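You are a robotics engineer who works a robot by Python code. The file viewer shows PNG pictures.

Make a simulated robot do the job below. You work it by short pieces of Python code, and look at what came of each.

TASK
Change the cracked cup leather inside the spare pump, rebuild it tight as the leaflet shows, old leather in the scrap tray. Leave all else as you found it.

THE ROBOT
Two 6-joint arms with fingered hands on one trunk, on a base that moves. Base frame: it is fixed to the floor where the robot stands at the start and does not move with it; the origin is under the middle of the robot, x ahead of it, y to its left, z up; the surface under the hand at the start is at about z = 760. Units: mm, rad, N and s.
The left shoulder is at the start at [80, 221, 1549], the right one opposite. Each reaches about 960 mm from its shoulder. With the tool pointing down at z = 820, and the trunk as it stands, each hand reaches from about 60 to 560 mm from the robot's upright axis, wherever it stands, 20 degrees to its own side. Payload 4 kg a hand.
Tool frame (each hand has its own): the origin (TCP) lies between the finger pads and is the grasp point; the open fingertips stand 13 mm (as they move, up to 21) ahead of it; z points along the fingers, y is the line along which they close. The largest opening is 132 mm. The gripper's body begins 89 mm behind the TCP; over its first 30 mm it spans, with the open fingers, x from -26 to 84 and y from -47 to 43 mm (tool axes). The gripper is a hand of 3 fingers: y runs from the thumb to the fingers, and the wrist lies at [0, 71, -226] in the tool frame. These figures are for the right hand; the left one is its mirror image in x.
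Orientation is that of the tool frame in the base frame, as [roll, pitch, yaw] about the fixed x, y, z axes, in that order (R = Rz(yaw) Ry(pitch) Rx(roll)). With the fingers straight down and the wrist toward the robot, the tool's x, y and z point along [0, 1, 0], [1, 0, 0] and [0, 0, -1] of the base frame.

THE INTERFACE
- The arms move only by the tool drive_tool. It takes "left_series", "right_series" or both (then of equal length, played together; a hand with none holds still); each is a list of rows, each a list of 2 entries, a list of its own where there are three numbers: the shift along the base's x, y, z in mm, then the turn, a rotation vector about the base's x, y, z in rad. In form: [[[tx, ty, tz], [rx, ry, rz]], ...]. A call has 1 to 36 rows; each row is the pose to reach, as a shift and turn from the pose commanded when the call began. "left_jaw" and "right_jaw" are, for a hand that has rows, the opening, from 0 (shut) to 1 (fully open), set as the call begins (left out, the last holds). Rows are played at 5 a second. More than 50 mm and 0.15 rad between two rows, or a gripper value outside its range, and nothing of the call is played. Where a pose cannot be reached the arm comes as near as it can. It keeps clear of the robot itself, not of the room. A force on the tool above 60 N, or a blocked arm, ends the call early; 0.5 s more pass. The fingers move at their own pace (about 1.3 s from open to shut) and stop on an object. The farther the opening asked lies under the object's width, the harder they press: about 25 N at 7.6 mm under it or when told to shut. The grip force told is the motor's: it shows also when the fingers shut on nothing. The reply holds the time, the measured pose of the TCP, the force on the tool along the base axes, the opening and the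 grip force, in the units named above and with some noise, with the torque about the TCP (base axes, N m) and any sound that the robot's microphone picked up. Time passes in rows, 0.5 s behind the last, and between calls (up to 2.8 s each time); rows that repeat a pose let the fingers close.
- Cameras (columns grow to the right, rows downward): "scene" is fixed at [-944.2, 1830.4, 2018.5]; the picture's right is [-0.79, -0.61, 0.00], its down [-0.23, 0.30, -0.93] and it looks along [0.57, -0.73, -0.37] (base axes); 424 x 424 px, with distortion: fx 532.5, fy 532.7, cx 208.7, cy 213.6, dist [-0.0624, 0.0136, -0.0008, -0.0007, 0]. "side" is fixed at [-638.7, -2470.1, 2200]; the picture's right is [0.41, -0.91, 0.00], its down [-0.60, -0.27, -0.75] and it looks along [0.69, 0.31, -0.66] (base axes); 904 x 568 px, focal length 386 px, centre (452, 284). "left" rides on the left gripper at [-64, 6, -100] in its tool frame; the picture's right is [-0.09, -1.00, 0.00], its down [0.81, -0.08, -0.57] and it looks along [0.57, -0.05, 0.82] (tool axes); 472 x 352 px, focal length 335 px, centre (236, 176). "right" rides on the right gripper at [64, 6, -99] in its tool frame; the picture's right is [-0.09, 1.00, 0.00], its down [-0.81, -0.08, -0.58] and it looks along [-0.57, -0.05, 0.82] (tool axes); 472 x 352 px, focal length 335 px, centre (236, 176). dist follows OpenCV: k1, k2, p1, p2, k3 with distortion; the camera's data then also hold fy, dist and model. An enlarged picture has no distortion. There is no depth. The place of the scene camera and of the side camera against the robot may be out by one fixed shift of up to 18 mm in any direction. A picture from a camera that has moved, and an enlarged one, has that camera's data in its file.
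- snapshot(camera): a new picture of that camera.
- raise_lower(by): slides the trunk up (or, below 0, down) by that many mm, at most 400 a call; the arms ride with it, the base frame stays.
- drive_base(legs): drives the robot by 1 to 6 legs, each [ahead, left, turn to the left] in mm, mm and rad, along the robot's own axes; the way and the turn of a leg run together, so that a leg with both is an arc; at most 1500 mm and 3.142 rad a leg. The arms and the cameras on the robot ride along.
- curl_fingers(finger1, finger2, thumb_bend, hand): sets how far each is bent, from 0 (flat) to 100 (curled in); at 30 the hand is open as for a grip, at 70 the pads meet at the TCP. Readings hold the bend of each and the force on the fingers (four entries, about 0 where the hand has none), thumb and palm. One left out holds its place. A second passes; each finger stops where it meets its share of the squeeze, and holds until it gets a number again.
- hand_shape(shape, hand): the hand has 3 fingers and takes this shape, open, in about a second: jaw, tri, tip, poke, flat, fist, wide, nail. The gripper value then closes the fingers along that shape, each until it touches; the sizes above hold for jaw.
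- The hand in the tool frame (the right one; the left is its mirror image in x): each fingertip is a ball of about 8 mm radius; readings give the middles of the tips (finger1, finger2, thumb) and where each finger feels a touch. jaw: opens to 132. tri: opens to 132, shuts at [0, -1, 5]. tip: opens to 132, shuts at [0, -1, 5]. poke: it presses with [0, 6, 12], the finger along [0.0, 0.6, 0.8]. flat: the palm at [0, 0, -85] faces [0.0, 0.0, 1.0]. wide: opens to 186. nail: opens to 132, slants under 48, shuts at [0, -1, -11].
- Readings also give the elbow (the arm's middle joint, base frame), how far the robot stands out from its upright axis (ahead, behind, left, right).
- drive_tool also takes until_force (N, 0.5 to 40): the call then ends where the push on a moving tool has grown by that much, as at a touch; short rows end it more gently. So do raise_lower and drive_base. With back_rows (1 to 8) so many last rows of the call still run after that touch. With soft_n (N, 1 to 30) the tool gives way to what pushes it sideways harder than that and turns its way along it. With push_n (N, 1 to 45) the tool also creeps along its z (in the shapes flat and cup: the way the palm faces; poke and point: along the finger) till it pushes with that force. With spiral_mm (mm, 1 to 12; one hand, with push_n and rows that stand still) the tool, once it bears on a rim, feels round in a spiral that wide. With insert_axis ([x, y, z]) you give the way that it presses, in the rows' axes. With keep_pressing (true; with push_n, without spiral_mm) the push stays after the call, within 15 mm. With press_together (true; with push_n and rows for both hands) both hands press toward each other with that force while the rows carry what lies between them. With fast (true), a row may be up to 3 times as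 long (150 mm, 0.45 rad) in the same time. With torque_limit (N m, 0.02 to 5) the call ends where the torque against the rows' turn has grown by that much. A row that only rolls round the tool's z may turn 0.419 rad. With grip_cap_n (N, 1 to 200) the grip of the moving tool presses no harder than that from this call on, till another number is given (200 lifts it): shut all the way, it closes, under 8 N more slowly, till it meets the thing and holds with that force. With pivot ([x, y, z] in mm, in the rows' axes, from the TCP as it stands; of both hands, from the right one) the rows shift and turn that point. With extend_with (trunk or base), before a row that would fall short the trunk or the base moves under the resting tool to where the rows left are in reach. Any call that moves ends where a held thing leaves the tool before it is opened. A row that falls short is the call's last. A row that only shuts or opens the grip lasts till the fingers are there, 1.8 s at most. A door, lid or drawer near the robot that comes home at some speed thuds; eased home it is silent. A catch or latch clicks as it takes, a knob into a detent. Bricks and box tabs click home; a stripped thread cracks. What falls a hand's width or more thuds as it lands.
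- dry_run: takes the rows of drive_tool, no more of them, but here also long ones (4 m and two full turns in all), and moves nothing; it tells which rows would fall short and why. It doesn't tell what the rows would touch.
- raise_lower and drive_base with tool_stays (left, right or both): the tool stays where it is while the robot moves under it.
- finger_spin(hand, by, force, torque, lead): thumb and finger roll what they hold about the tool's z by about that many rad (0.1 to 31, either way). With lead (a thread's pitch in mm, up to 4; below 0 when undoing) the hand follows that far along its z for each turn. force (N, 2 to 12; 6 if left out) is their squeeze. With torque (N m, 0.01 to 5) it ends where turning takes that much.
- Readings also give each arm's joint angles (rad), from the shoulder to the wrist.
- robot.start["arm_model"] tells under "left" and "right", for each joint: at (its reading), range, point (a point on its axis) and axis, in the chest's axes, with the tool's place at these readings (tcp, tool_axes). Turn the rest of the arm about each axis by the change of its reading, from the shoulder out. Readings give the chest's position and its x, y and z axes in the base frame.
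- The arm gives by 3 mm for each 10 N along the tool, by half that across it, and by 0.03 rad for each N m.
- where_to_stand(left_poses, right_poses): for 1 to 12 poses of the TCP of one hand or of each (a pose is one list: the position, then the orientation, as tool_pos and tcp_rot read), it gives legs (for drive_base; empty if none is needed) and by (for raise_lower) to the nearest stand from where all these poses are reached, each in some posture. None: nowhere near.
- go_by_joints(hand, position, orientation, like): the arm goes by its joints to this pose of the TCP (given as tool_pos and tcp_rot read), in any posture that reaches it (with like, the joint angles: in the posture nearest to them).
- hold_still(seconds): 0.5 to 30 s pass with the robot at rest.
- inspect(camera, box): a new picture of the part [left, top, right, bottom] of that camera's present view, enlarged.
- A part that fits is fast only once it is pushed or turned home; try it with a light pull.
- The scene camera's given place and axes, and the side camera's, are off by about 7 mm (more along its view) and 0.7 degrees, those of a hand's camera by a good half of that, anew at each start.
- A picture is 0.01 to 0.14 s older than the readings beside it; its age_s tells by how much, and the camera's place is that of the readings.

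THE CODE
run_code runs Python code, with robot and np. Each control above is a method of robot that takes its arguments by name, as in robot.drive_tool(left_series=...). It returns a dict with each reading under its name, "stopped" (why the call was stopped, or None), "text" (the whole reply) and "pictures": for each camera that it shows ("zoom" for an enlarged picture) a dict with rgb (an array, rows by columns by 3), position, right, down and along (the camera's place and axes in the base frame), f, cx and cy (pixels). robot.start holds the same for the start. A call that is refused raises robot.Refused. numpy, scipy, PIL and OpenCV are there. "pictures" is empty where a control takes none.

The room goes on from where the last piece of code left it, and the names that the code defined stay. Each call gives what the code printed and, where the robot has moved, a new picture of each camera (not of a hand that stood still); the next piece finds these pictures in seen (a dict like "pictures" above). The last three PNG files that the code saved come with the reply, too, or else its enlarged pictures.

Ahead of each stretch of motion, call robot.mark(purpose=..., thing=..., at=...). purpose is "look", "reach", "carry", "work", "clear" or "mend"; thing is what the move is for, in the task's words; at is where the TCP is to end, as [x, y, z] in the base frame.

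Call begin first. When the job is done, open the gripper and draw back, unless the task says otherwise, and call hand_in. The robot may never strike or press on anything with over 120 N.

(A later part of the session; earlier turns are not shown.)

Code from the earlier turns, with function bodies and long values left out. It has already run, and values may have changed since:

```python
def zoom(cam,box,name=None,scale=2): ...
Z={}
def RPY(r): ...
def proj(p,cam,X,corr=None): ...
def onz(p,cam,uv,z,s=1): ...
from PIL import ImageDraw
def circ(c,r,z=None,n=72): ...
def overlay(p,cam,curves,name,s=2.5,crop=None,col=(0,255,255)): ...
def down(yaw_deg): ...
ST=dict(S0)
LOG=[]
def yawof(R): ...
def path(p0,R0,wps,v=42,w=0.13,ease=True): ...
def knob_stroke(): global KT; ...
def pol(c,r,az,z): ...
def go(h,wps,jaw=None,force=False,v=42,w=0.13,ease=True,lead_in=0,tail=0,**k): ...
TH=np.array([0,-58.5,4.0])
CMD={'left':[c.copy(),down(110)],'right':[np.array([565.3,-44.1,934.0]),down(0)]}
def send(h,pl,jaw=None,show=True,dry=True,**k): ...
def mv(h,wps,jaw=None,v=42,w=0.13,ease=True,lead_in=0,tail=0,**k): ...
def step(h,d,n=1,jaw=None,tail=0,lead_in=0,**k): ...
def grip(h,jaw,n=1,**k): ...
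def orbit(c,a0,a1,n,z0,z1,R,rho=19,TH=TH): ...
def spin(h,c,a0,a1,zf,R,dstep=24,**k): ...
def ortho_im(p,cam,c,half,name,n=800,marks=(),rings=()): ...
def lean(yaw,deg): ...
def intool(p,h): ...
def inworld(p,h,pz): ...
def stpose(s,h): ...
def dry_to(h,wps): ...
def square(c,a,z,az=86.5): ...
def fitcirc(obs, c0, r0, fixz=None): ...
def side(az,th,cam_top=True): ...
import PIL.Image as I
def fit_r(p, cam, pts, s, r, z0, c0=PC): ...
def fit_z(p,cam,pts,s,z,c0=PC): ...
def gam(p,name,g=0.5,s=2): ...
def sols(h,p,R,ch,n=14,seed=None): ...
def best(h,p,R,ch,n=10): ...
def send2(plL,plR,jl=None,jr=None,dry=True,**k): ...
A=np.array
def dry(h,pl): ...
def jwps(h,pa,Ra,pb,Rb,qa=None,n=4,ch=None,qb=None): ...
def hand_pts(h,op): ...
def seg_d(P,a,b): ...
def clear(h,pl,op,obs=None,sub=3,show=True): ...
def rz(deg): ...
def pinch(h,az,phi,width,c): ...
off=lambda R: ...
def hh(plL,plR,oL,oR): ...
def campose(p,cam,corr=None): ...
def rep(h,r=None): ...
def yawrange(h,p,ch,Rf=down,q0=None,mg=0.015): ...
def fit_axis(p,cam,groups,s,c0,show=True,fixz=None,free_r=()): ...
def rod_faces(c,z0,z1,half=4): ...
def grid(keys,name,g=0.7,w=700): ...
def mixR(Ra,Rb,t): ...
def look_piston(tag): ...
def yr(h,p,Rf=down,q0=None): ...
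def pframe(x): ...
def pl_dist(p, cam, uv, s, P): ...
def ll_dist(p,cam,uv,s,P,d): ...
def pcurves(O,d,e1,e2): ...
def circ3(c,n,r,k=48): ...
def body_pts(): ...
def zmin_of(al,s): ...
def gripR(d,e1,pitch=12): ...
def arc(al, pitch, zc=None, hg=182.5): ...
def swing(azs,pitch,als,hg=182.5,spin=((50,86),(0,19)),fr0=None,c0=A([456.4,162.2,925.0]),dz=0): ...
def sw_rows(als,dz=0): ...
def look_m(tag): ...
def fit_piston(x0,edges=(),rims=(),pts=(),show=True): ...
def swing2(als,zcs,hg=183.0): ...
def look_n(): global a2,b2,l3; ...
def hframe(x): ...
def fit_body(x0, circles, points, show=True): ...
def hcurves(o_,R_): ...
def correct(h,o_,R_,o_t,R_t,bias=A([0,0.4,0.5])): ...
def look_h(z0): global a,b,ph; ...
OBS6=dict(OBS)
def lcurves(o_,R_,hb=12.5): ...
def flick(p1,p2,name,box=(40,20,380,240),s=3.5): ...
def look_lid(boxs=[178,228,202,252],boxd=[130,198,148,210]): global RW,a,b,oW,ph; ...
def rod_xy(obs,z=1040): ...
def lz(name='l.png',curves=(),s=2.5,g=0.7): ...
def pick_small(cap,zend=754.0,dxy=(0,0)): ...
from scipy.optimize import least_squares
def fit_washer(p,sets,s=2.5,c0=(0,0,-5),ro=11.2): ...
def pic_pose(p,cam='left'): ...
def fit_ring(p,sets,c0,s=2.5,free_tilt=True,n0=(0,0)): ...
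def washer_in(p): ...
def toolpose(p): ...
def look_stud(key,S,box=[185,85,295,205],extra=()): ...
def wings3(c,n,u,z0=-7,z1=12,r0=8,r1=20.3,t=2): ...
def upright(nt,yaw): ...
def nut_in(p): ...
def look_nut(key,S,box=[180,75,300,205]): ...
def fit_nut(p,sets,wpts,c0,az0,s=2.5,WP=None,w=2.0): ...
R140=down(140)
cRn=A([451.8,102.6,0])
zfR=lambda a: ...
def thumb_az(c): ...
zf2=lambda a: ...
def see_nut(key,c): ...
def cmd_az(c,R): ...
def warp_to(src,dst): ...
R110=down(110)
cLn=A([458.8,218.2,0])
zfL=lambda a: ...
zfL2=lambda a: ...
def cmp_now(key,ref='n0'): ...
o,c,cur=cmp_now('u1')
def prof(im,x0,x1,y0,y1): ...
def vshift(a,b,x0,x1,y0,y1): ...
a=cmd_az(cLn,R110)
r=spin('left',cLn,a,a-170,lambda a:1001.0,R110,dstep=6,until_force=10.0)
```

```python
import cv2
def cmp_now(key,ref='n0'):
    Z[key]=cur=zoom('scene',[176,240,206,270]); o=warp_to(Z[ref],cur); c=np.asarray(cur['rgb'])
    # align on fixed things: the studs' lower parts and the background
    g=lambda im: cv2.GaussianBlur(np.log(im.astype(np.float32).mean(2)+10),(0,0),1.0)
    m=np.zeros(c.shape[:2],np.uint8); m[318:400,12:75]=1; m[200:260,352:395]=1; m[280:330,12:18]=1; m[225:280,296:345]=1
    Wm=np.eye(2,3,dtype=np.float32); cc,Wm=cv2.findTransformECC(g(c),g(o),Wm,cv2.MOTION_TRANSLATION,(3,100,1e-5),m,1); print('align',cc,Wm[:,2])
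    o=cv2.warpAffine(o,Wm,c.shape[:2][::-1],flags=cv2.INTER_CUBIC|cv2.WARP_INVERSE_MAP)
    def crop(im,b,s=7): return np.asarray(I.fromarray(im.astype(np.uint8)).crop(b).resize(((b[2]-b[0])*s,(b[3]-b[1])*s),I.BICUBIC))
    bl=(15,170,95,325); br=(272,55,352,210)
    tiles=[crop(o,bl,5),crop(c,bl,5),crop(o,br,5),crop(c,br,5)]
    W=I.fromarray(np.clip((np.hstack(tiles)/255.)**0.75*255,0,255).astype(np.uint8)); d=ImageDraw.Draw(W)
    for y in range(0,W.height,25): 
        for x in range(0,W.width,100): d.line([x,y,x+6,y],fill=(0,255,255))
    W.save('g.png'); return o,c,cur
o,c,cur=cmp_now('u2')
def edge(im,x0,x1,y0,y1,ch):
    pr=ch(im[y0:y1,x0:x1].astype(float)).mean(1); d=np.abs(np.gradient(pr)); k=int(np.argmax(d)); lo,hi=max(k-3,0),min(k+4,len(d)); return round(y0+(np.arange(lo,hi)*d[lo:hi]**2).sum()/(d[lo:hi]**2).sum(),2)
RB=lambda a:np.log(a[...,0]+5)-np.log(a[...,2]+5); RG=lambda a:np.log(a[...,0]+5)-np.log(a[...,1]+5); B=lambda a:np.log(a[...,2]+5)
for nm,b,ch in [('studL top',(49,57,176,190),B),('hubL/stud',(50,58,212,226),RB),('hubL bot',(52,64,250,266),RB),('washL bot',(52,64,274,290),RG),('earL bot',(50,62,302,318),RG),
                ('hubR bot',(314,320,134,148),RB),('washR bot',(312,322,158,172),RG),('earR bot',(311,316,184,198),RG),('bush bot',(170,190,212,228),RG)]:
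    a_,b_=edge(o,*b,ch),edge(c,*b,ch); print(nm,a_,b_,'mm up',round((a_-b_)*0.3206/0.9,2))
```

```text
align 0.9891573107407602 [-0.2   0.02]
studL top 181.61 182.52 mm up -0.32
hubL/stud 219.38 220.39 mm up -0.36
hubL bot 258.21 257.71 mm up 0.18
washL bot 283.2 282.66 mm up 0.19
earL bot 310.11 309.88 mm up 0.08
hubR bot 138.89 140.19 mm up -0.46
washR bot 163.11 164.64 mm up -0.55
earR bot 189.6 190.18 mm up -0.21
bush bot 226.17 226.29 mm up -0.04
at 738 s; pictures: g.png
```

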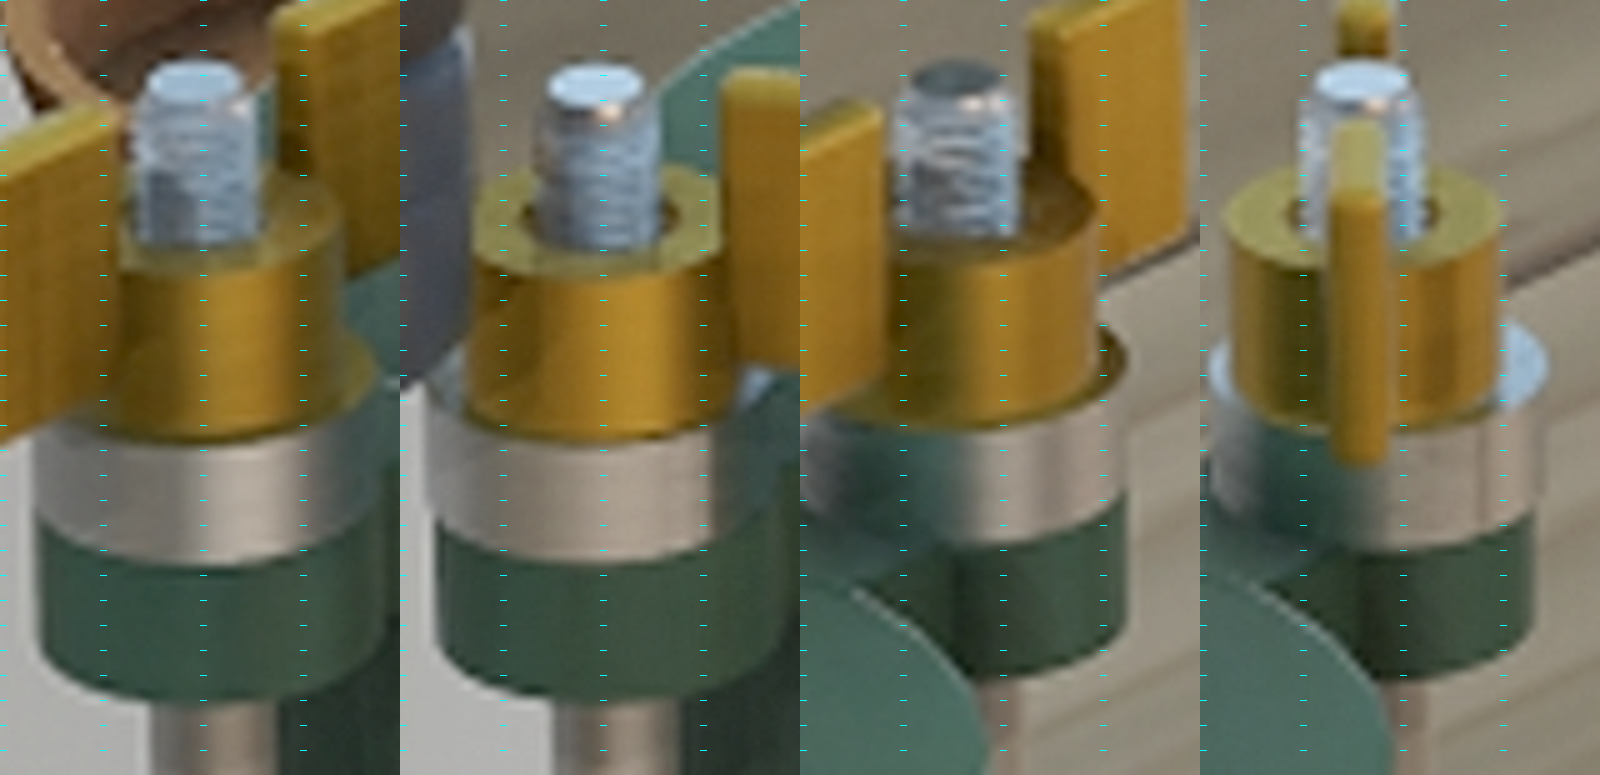

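```python
for i in list(range(0,22))+list(range(53,64))+[75,76,77]:
    l=LOG[i]
    if 'left_tool_pos' in l:
        print(i,l['t'],l['left_tool_pos'],round(yawof(RPY(l['left_tcp_rot'])),1),'w',l['left_grip_width'],'ff',l['left_finger forces'][:5:1][0:2]+[l['left_finger forces'][4]],'F',l['left_contact_force'],'T',l['left_torque'],(l.get('stopped') or '')[:60],[ (k,v) for k,v in l.items() if 'sound' in k or 'heard' in k])
print({k for l in LOG for k in l})
```

```text
0 5.7 [455.5, 160.5, 1124.6] 124.9 w 80.6 ff [0.0, 0.1, 0.0] F [-0.1, -0.2, -0.3] T [-0.02, -0.01, 0.0]  []
1 6.5 [455.1, 160.7, 1124.7] 124.9 w 131.0 ff [0.0, 0.1, 0.0] F [-0.6, 0.3, -0.1] T [-0.04, -0.01, -0.01]  []
2 8.2 [454.8, 160.9, 1070.5] 125.0 w 48.7 ff [0.0, 0.0, 0.7] F [0.0, 0.0, -0.1] T [0.0, 0.03, 0.01]  []
3 78.3 [454.5, 160.4, 1075.5] 131.9 w 48.4 ff [0.0, 0.1, 0.0] F [-0.5, 0.9, -0.9] T [0.0, 0.02, 0.01]  []
4 80.3 [454.9, 160.9, 1070.5] 89.8 w 48.4 ff [0.0, 0.0, 0.0] F [-1.2, 0.0, 0.8] T [-0.04, -0.02, -0.02]  []
5 81.7 [454.8, 160.7, 1068.9] 89.8 w 36.7 ff [10.8, 9.7, 21.6] F [-0.8, -0.9, 0.7] T [0.07, 0.01, -0.03]  []
6 82.9 [454.9, 160.3, 1068.9] 109.7 w 36.9 ff [12.2, 9.6, 22.4] F [0.9, -2.0, 0.3] T [0.05, 0.0, -0.16]  []
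7 84.4 [455.9, 159.2, 1069.6] 158.9 w 36.8 ff [11.3, 11.0, 21.8] F [0.4, -3.0, 1.3] T [0.01, 0.07, -0.04]  []
8 86.9 [453.1, 160.0, 1070.4] 90.3 w 50.9 ff [0.1, 0.1, 0.0] F [-0.5, 1.1, 0.3] T [-0.02, -0.01, 0.01]  []
9 89.2 [454.5, 158.9, 1070.4] 159.0 w 36.4 ff [8.4, 8.1, 18.8] F [1.2, -5.2, 0.8] T [0.0, -0.03, -0.04]  []
10 92.7 [453.0, 162.0, 1068.9] 89.9 w 50.4 ff [0.1, 0.1, 0.0] F [0.1, -0.5, 0.7] T [0.03, -0.05, -0.01]  []
11 95.2 [453.5, 159.5, 1069.5] 158.4 w 36.4 ff [8.7, 7.7, 19.6] F [0.6, -8.0, 0.3] T [-0.02, -0.01, -0.08]  []
12 99.0 [455.4, 163.4, 1071.5] 90.5 w 50.3 ff [0.1, 0.0, 0.0] F [-0.8, -0.4, 0.3] T [-0.01, -0.04, 0.01]  []
13 101.6 [455.8, 162.1, 1070.1] 159.4 w 37.0 ff [9.1, 8.5, 18.4] F [1.7, -3.0, 0.0] T [0.02, 0.04, -0.03]  []
14 104.1 [454.0, 160.3, 1070.7] 90.2 w 51.2 ff [0.0, 0.1, 0.1] F [0.1, -0.9, -0.1] T [0.01, 0.01, 0.02]  []
15 106.5 [455.4, 158.0, 1070.6] 159.3 w 36.8 ff [8.9, 8.4, 19.6] F [2.4, -4.7, 0.8] T [-0.01, 0.02, -0.05]  []
16 109.7 [454.3, 160.6, 1070.7] 90.1 w 48.9 ff [0.1, 0.0, 0.0] F [0.2, -0.2, 0.8] T [0.02, -0.01, -0.01]  []
17 112.0 [455.1, 159.4, 1071.3] 159.2 w 36.1 ff [4.4, 3.7, 9.3] F [1.4, -2.4, -3.2] T [-0.01, 0.01, -0.06]  []
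18 115.6 [455.1, 161.9, 1070.1] 89.9 w 50.2 ff [0.1, 0.0, 0.1] F [-0.9, -0.3, -0.3] T [0.03, 0.04, 0.01]  []
19 118.1 [455.0, 161.1, 1071.6] 159.4 w 36.2 ff [4.7, 3.8, 10.4] F [3.7, -0.8, -0.4] T [0.01, -0.01, -0.02]  []
20 120.9 [454.8, 161.5, 1072.5] 90.2 w 50.1 ff [0.1, 0.0, 0.0] F [-1.1, -0.3, -0.2] T [0.02, -0.02, 0.01]  []
21 123.4 [455.5, 159.4, 1072.5] 159.0 w 36.5 ff [7.6, 6.6, 15.3] F [1.2, -2.6, -0.3] T [-0.04, 0.01, -0.06]  []
53 213.3 [456.9, 286.6, 1033.1] 110.2 w 99.8 ff [0.1, 0.1, 0.0] F [0.0, 0.0, -0.6] T [-0.02, 0.0, -0.01]  []
54 215.1 [452.7, 285.3, 1007.1] 110.3 w 99.8 ff [0.0, 0.0, 0.0] F [-0.3, -0.2, 0.5] T [0.03, -0.01, -0.04]  []
55 216.0 [450.8, 288.5, 1007.2] 110.3 w 99.8 ff [0.0, 0.0, 0.8] F [1.2, -0.7, 0.7] T [0.02, -0.01, 0.02]  []
56 216.9 [447.0, 289.9, 1008.0] 110.2 w 99.8 ff [0.1, 0.1, 3.1] F [2.9, -0.5, -0.1] T [0.02, 0.01, 0.16]  []
57 217.7 [445.1, 291.5, 1008.0] 110.3 w 100.3 ff [0.1, 0.0, 2.8] F [2.7, -0.4, -0.1] T [0.03, 0.02, 0.16]  []
58 218.6 [435.6, 293.4, 1007.0] 110.2 w 99.0 ff [0.0, 0.1, 2.0] F [1.3, 0.6, -0.3] T [0.0, 0.0, 0.12]  []
59 219.5 [426.3, 289.7, 1008.8] 110.2 w 98.9 ff [0.0, 0.0, 1.9] F [0.5, 1.8, -0.8] T [0.04, 0.01, 0.08]  []
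60 222.5 [454.0, 285.0, 1008.7] 109.9 w 100.9 ff [0.0, 0.1, 2.3] F [2.2, -1.8, 0.2] T [-0.04, 0.01, 0.08]  []
61 229.6 [454.3, 284.7, 1012.0] 109.9 w 100.2 ff [0.0, 0.0, 2.2] F [0.3, -1.4, 0.3] T [-0.01, 0.02, 0.06]  []
62 233.0 [456.8, 273.0, 1011.1] 109.8 w 100.1 ff [0.0, 0.0, 2.2] F [1.1, -2.2, 0.1] T [-0.03, 0.0, -0.08]  []
63 235.5 [418.8, 272.6, 1013.8] 109.9 w 100.6 ff [0.0, 0.1, 0.2] F [-0.1, -0.3, -1.7] T [0.03, 0.02, -0.03]  []
75 254.2 [390.9, 127.1, 1008.1] 140.2 w 97.9 ff [0.0, 0.0, 0.1] F [-0.2, 0.2, 0.4] T [-0.01, 0.02, 0.02]  []
76 256.2 [404.8, 121.2, 1008.3] 139.9 w 100.3 ff [0.0, 0.0, 2.0] F [-3.1, -0.4, -1.4] T [0.01, 0.02, -0.09]  []
77 263.5 [425.2, 139.0, 1011.7] 139.9 w 99.8 ff [0.1, 0.0, 2.1] F [0.7, -1.5, -0.8] T [0.0, -0.01, -0.07]  []
{'right_torque', "left joints allow a turn about the tool's z of", 'left_mean force', 'stopped', 'left_fingertips', 'right_gripper_force', 'right_joint angles', 'right_elbow', 'trunk travel left (down, up)', 'stopped in row 8 (left hand)', 'left_elbow', 'stands out', 'left_joint angles', 'stopped in row 12 (left hand)', 'stopped in row 4 (right hand)', 'right_tcp_rot', 'right_mean force', 'left_grip_width', 'chest position', 'right_fingertips', 'stopped in row 7 (left hand)', 'stopped in row 27 (left hand)', 'right_touch', 'text', 'stopped in row 13 (left hand)', 'stopped in row 14 (right hand)', 'stopped in row 3 (left hand)', 'fingers rolled', 'stopped in row 6 (left hand)', 'stopped in row 17 (right hand)', 'stopped in row 5 (left hand)', 't', 'left_gripper_force', 'stopped in row 9 (left hand)', "right joints allow a turn about the tool's z of", 'right_finger forces', 'stopped in row 4 (left hand)', 'left_shape', 'left_finger forces', 'right_shape', 'stopped in row 17 (left hand)', 'stopped in row 10 (left hand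)', 'stopped in row 36 (left hand)', 'left_contact_force', 'left_torque', 'stopped in row 11 (right hand)', 'stopped in row 11 (left hand)', 'left_tcp_rot', 'right_grip_width', 'left_bend', 'robot x, y, heading', 'left_tool_pos', 'right_tool_pos', 'heard', 'left_touch', 'stopped in row 18 (right hand)', 'right_contact_force', 'right_bend', 'chest axes', 'stopped in row 19 (left hand)', 'strokes'}
at 738 s; pictures: none, as the robot has not moved
```

```python
a=cmd_az(cLn,R110)
r=spin('left',cLn,a,a-56,lambda a:1000.5,R110,dstep=5,until_force=8.0); print(r['stopped'],thumb_az(cLn),cmd_az(cLn,R110),r.get('heard')); rep('left')
p=see_nut('t4',cLn)
```

```text
t=740.3 p=[ 451.   290.  1003.8] cmd=[ 453.    287.38 1004.5 ] yaw=108.6 dR=[ 0.19  0.07 -1.4 ] F=[-5.1, 8.0, -0.2] Fm=None T=[-0.04, -0.04, -0.14] w=101.8 ff=[0.0, 0.1, 0.0, 0.0, 8.9, 0.0] STOP stopped in row 7 (left hand): the force on the tool changed by as much 
stopped in row 7 (left hand): the force on the tool changed by as much as was asked; the commanded pose now lies on the row's line, as far along as the tool got (np.float64(52.3), np.float64(18.6), np.float64(1000.1)) 44.98951999835408 None
{'bend': [40.0, 40.0, 39.0], 'finger forces': [0.0, 0.1, 0.0, 0.0, 8.9, 0.0], 'fingertips': [[-11.4, 58.6, 5.0], [12.7, 58.2, 4.7], [0.0, -60.2, 3.5]], 'touch': [None, None, [2.3, -68.4, -5.2]], 'gripper_force': 0.0}
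at 740 s; pictures: scene, left, side, l.png, s.png
```

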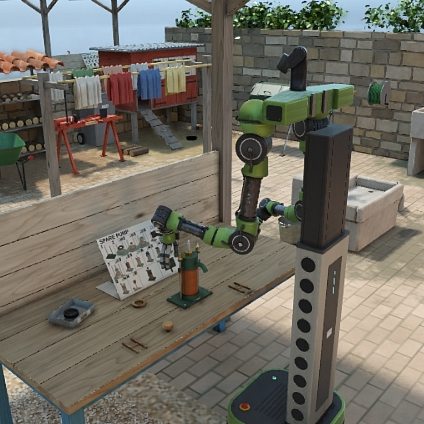

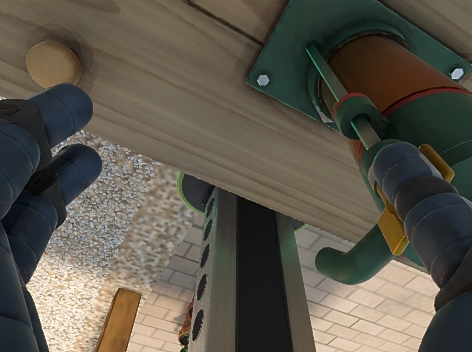

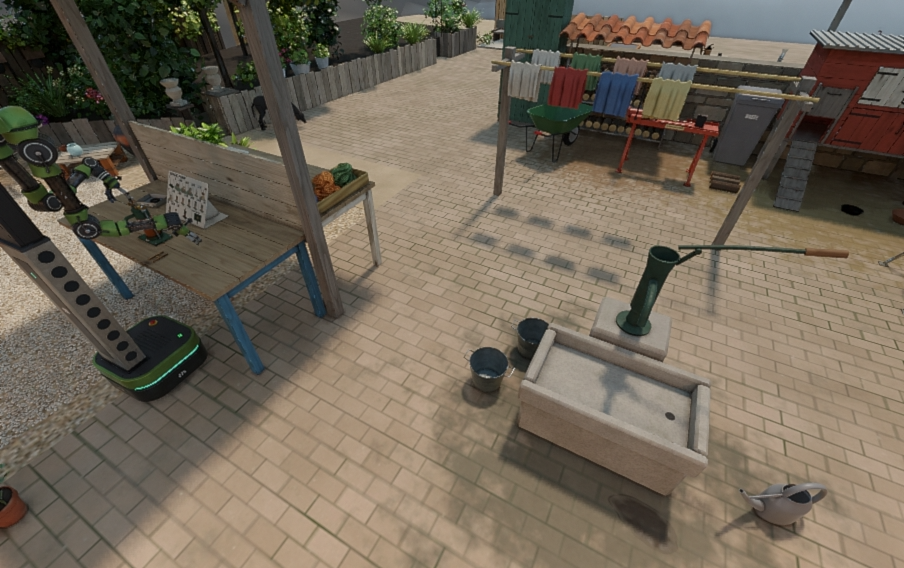

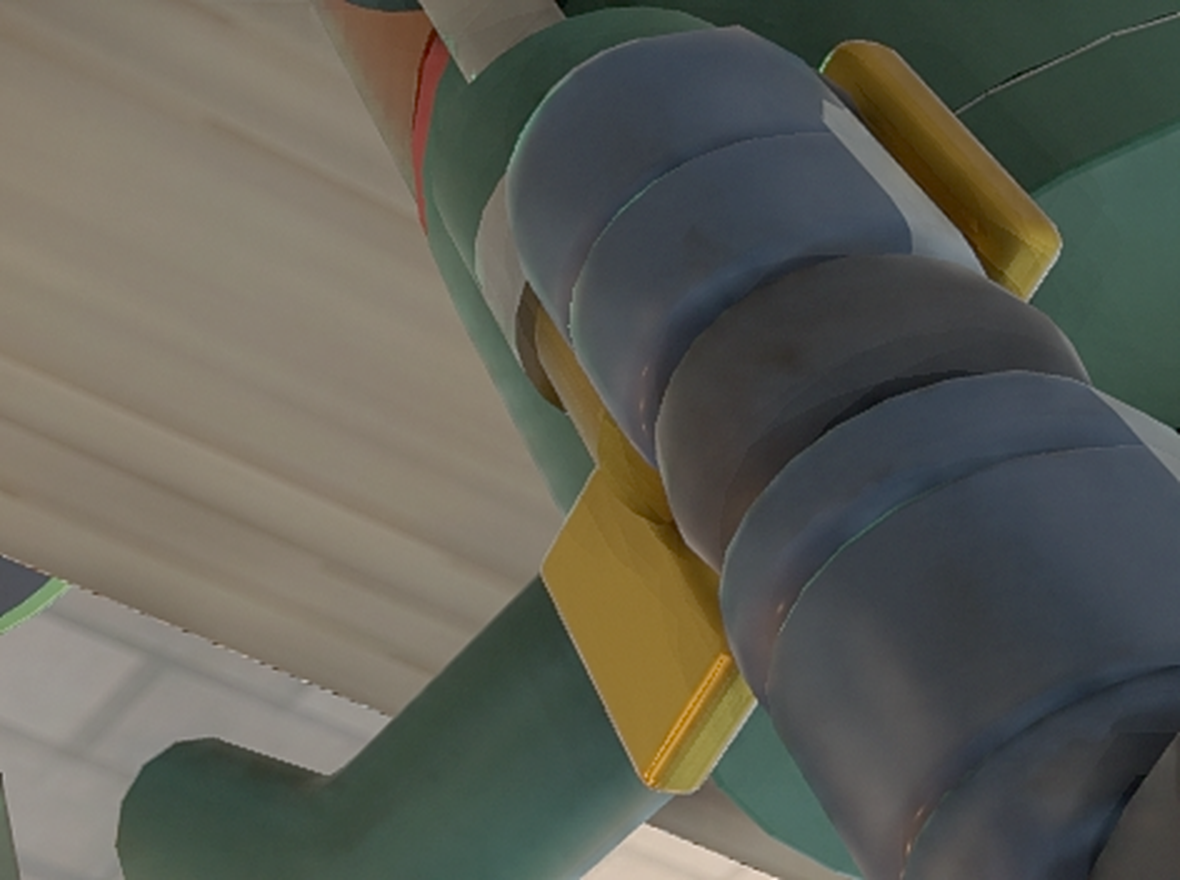

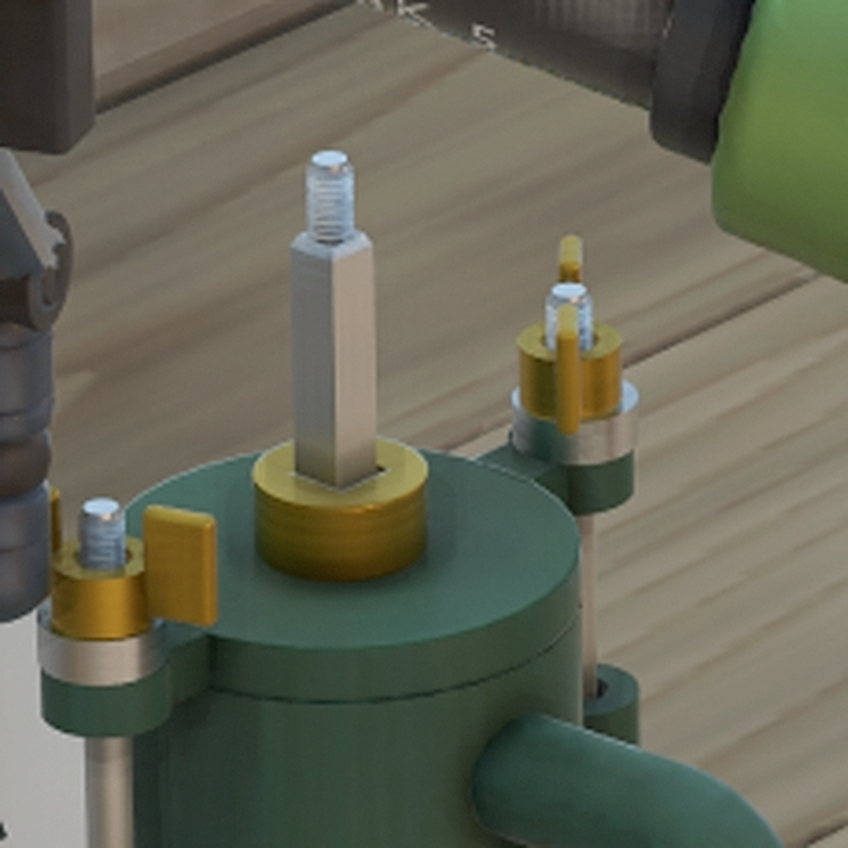

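```python
robot.mark(purpose='reach',thing='right wing nut',at=[389,144,1005])
p0,R0=CMD['left']
Pb=pol(cLn,20,72,1003)-R110@TH
P1=pol(cRn,19,166,1001)-R140@TH; print(P1)
wps=[(Pb,R110),(Pb+A([-6,0,30]),R110),((415,262,1040),down(114)),((391,222,1041),down(123)),((382,160,1036),down(137)),(P1+A([-1,1,16]),R140),(P1,R140)]
pl=path(p0,R0,wps,v=24); print(len(pl),dry('left',pl))
OBS8=dict(OBS6)
for nm,c_,az,z in(('L',cLn,15,1006.5),('R',cRn,124,1006.5)):
    for sg,s_ in((0,'a'),(180,'b')):
        OBS8['w'+nm+s_]=(pol(c_,9,az+sg,z),pol(c_,19,az+sg,z),2.5)
res=clear('left',pl[1:],100,OBS8)
for a,b in pl: print(a,(a+b@TH))
```

```text
[ 388.55  144.8  1005.  ]
12 ok
{'TL': (9.7, 0), 'TR': (5.0, 10), 'rod': (14.2, 5), 'spout': (40.1, 10), 'spout2': (40.1, 10), 'head': (34.8, 10), 'wLa': (8.2, 0), 'wLb': (14.6, 0), 'wRa': (0.9, 10), 'wRb': (13.1, 10)} zmin 989.0
[ 448.3   290.48 1005.38] [ 468.31  235.51 1001.38]
[ 442.07  292.19 1019.51] [ 462.08  237.22 1015.51]
[ 435.19  289.52 1038.12] [ 456.06  234.87 1034.12]
[ 421.44  271.39 1039.6 ] [ 444.28  217.53 1035.6 ]
[ 408.31  252.74 1040.37] [ 434.11  200.23 1036.37]
[ 395.69  233.74 1040.9 ] [ 425.36  183.32 1036.9 ]
[ 388.71  212.12 1040.87] [ 422.5   164.36 1036.87]
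[ 384.66  189.68 1039.78] [ 422.3   144.89 1035.78]
[ 382.22  167.13 1037.3 ] [ 423.66  125.84 1033.3 ]
[ 385.93  148.39 1026.94] [ 430.11  110.05 1022.94]
[ 388.41  144.92 1010.7 ] [ 433.23  107.32 1006.7 ]
[ 388.55  144.8  1005.  ] [ 433.36  107.2  1001.  ]
at 740 s; pictures: scene, side
```

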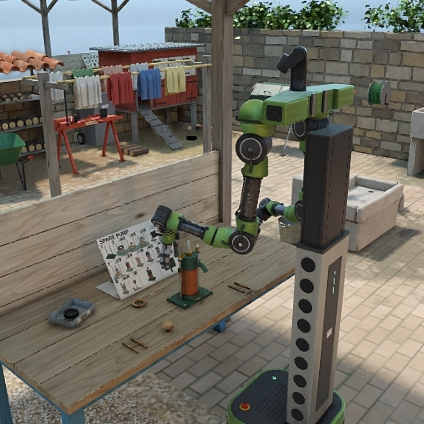

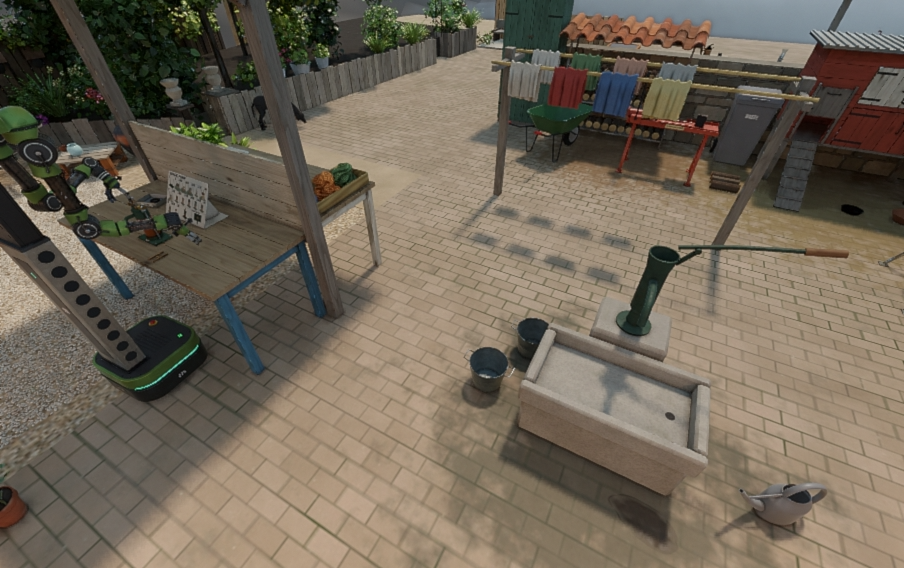

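```python
P1=pol(cRn,19.5,174,1001)-R140@TH
wps=[(Pb,R110),(Pb+A([-6,0,30]),R110),((415,262,1040),down(114)),((391,222,1041),down(123)),((382,160,1036),down(137)),(P1+A([-1,1,16]),R140),(P1,R140)]
r=mv('left',wps,v=24); print(thumb_az(cRn))
assert max(ST['left_finger forces'])<1.5
robot.mark(purpose='work',thing='right wing nut',at=[393,155,1005])
r=spin('left',cRn,174,174-90,lambda a:1000.7,R140,dstep=6,until_force=11.0); print(r['stopped'],thumb_az(cRn),cmd_az(cRn,R140),r.get('heard')); rep('left')
p=see_nut('t5',cRn)
```

```text
t=743.0 p=[ 388.4  142.2 1007.4] cmd=[ 387.59  142.24 1005.  ] yaw=139.5 dR=[ 0.48  0.39 -0.46] F=[0.0, -0.3, -0.1] Fm=None T=[-0.04, 0.0, 0.0] w=99.6 ff=[0.0, 0.0, 0.0, 0.1, 0.0, 0.1]  
(np.float64(178.2), np.float64(17.6), np.float64(1003.3))
t=745.3 p=[ 391.   149.6 1005. ] cmd=[ 390.67  152.15 1004.62] yaw=138.0 dR=[ 0.16  0.44 -2.01] F=[-3.0, -4.8, -0.5] Fm=None T=[-0.03, 0.03, -0.34] w=99.8 ff=[0.1, 0.0, 0.0, 0.1, 5.3, 0.2] STOP stopped in row 9 (left hand): the force on the tool changed by as much 
stopped in row 9 (left hand): the force on the tool changed by as much as was asked; the commanded pose now lies on the row's line, as far along as the tool got (np.float64(157.3), np.float64(17.4), np.float64(1001.0)) 143.80338623371017 None
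{'bend': [40.0, 40.0, 40.0], 'finger forces': [0.1, 0.0, 0.0, 0.1, 5.3, 0.2], 'fingertips': [[-11.4, 58.6, 5.0], [12.7, 58.2, 4.7], [0.0, -60.2, 3.5]], 'touch': [None, None, [-7.0, -60.4, -0.5]], 'gripper_force': 0.0}
at 745 s; pictures: scene, left, side, l.png, s.png
```

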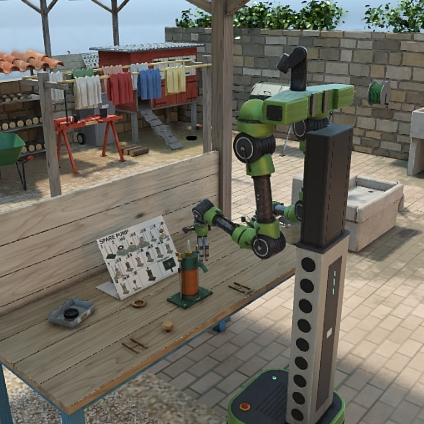

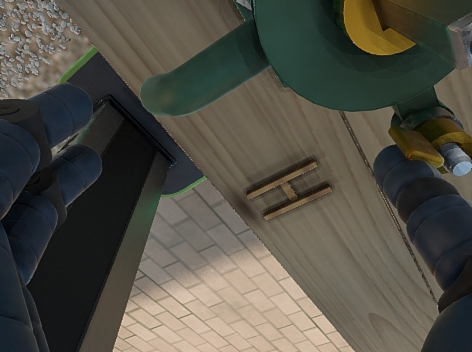

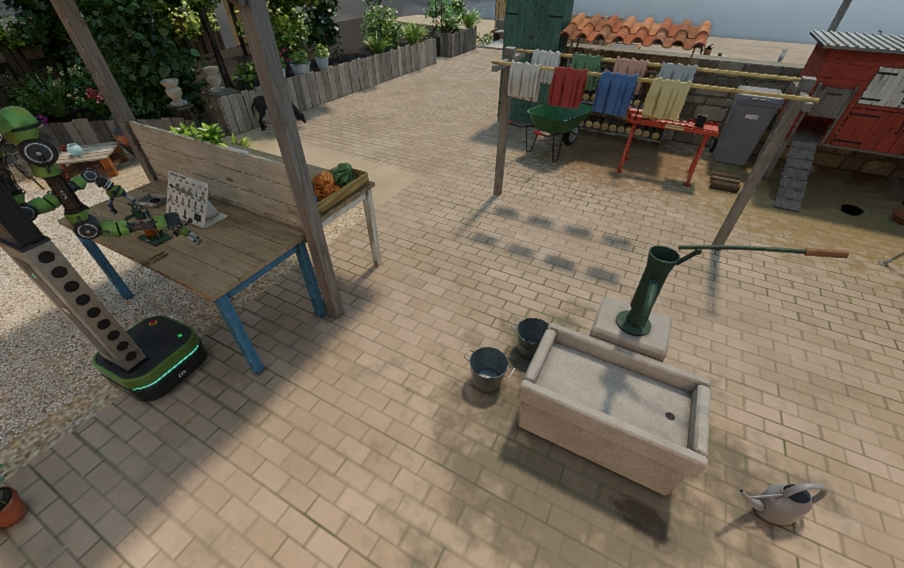

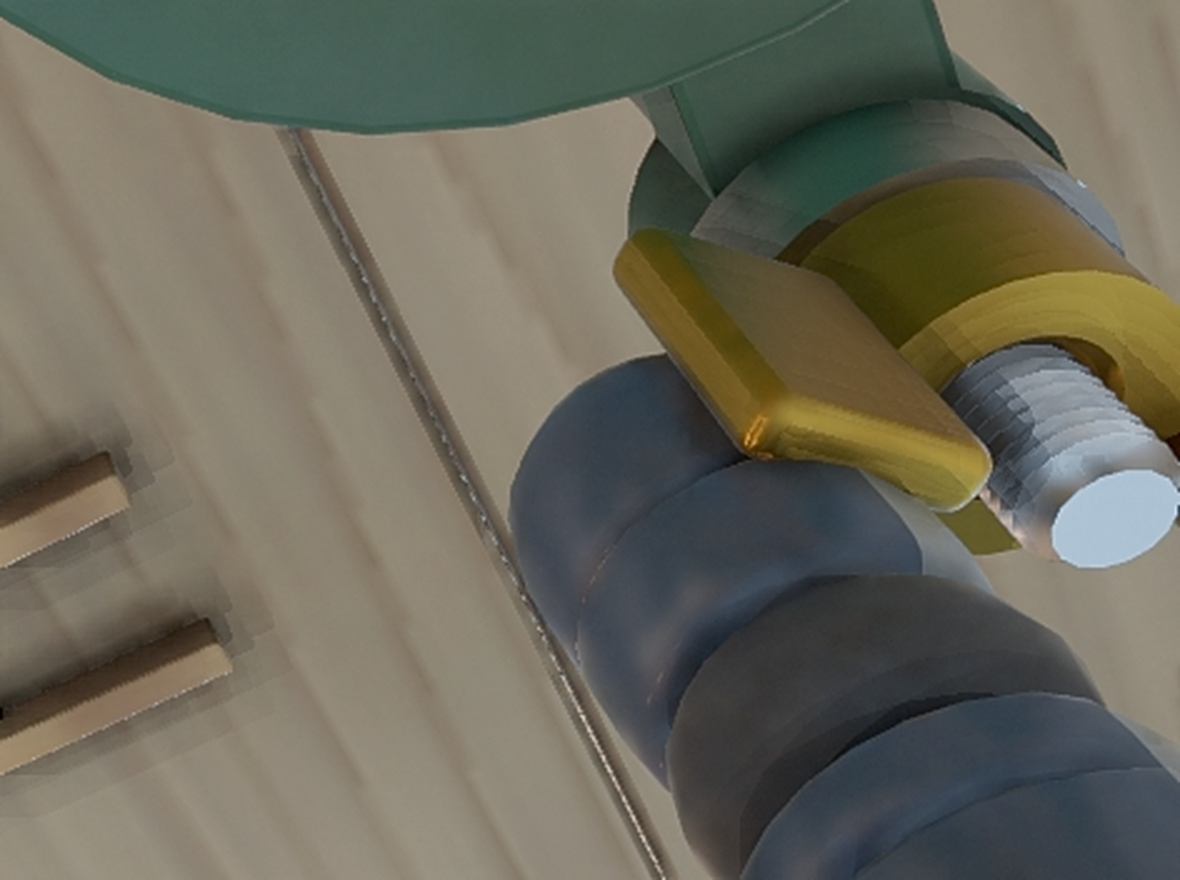

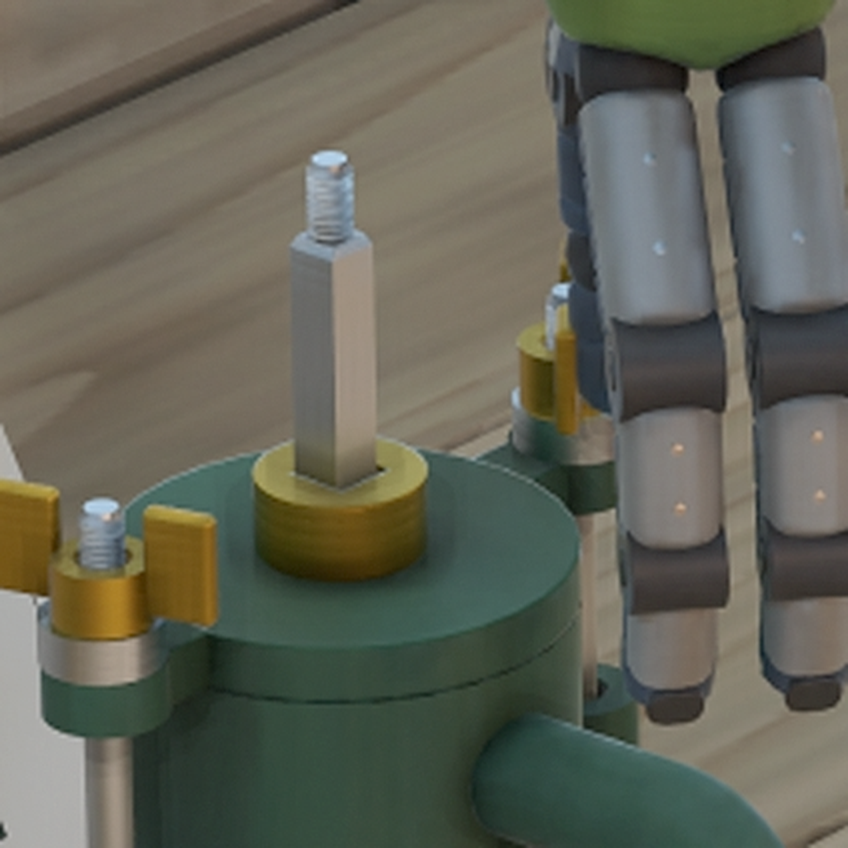

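```python
for k in ['ln1','ln2','ln3','ln6','ln11','ln12','ln13','ln14']: print(k,toolpose(Z[k])[0],round(yawof(toolpose(Z[k])[1])),round(Z[k]['f']))
grid(['ln1','ln2','ln3','ln12','ln13','ln14'],'g.png')
```

```text
ln1 [ 455.62  285.41 1032.85] 110 335
ln2 [ 444.22  290.85 1008.38] 110 335
ln3 [ 453.47  285.86 1007.87] 110 335
ln6 [ 420.2   271.86 1013.49] 110 693
ln11 [346.08 345.13 774.95] 132 589
ln12 [346.21 345.37 774.88] 132 589
ln13 [347.86 344.5  843.84] 132 335
ln14 [ 392.15  128.33 1025.73] 140 335
at 745 s; pictures: g.png
```

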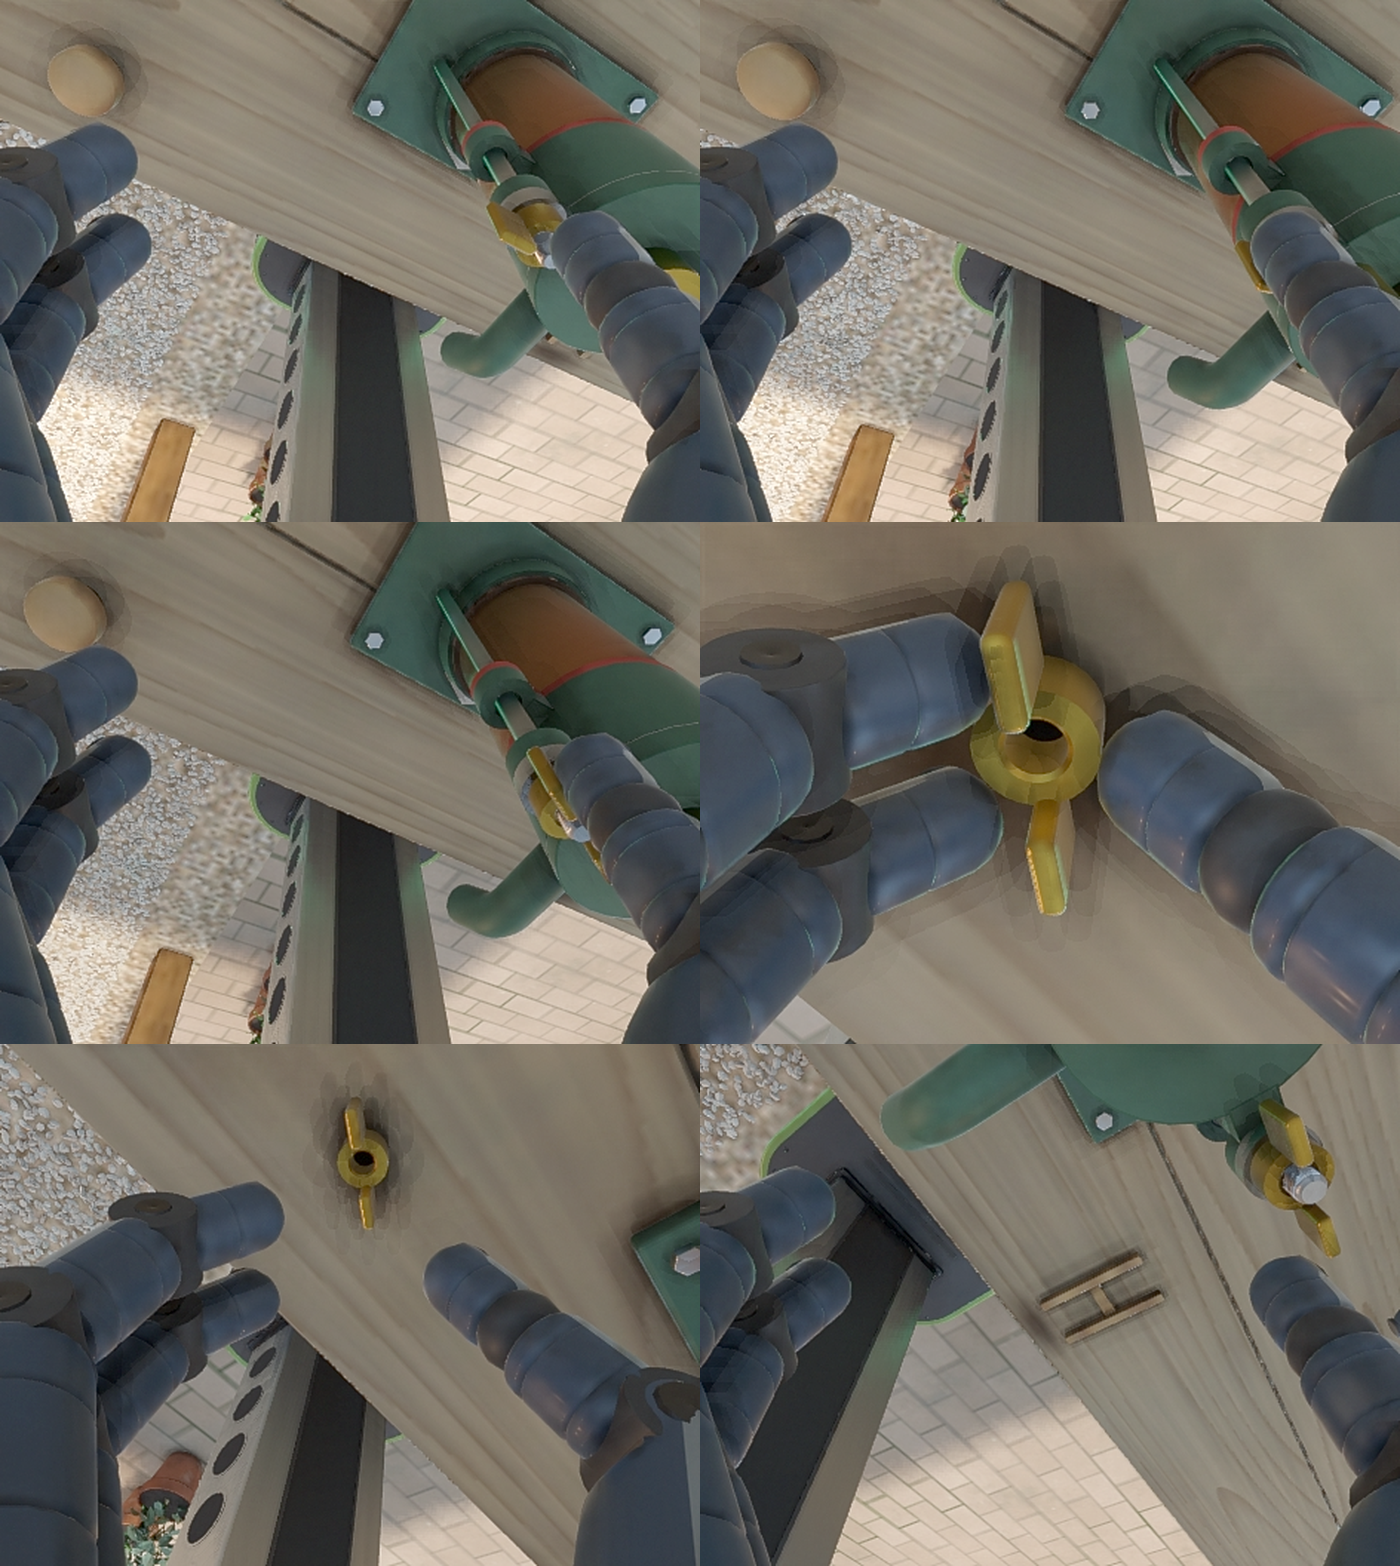

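```python
from scipy.ndimage import map_coordinates, gaussian_filter
def protrusion(p,uv_top,h0,s=2.5,name=None,ro=9.3):
    im=np.log(np.asarray(p['rgb']).astype(float)+12); im=np.stack([gaussian_filter(im[...,i],0.8) for i in range(3)],-1)
    top=onz(p,'left',uv_top,1006,s); x=A([top[0],top[1],1006.,h0,3.0,ro])
    def curves(x,k=90): return [circ(x[:3],x[4],x[2],k)[:-1],circ(x[:3],x[5],x[2]-x[3],k)[:-1]]
    for it,rng in enumerate((5,4,3,2.5,2,2)):
        obs=[]
        for ci,cv in enumerate(curves(x)):
            uv=proj(p,'left',cv); t=np.roll(uv,-1,0)-np.roll(uv,1,0); n=np.stack([t[:,1],-t[:,0]],1); n/=np.linalg.norm(n,axis=1)[:,None]
            ds=np.arange(-rng,rng+.01,0.25)
            for i in range(len(uv)):
                q=uv[i]+ds[:,None]*n[i]
                if q.min()<2 or q[:,0].max()>im.shape[1]-3 or q[:,1].max()>im.shape[0]-3: continue
                pr=np.stack([map_coordinates(im[...,c],[q[:,1]-.5,q[:,0]-.5],order=1) for c in range(3)],1)
                g=np.linalg.norm(np.gradient(pr,axis=0),axis=1)*4; k=int(np.argmax(g))
                if 0<k<len(ds)-1 and g[k]>0.035: obs.append((ci,i,q[k],n[i]))
        def res(y):
            U=[proj(p,'left',c) for c in curves(y)]
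            return A([(U[ci][i]-q)@n for ci,i,q,n in obs]+[(y[4]-3.0)*3,(y[5]-ro)*60])
        sol=least_squares(res,x,loss='cauchy',f_scale=0.4); x=sol.x
    print('n',len(obs),'inl',(abs(sol.fun)<0.7).sum(),'x',x.round(2))
    q=dict(p); q['rgb']=np.clip((p['rgb']/255.)**.7*255,0,255).astype(np.uint8)
    if name: overlay(q,'left',[circ(x[:3],x[4],x[2]),circ(x[:3],x[5],x[2]-x[3])],name,s=1.6)
    return x
out=[]
for k,uv,h0,s in [('nh',(408,491),4.6,2),('rh',(513,575),4.6,2.5),('t1',(633,528),7.6,2.5),('s1',(500,530),7,2.5),('s2',(1050,530),9.8,2.5),('t5',(1115,519),10,2.5)]:
    print(k,end=' '); protrusion(Z[k],uv,h0,s,name='tmp_'+k+'.png'); out.append(np.asarray(I.open('tmp_'+k+'.png').convert('RGB')))
import os
for k in ['nh','rh','t1','s1','s2','t5']: os.remove('tmp_'+k+'.png')
I.fromarray(np.vstack([np.hstack(out[0:2]),np.hstack(out[2:4]),np.hstack(out[4:6])])).save('g.png')
```

```text
nh n 168 inl 150 x [ 458.81  218.03 1005.56    4.41    3.11    9.3 ]
rh n 166 inl 157 x [ 452.26  101.83 1004.9     4.39    3.1     9.3 ]
t1 n 166 inl 154 x [ 457.64  216.4  1003.78    7.37    3.11    9.3 ]
s1 n 162 inl 143 x [ 452.95  100.85 1004.57    6.84    3.11    9.3 ]
s2 n 157 inl 145 x [ 453.2    99.71 1004.49    9.84    3.1     9.3 ]
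t5 n 115 inl 106 x [ 454.36  100.07 1004.88    9.91    3.08    9.3 ]
at 745 s; pictures: g.png
```

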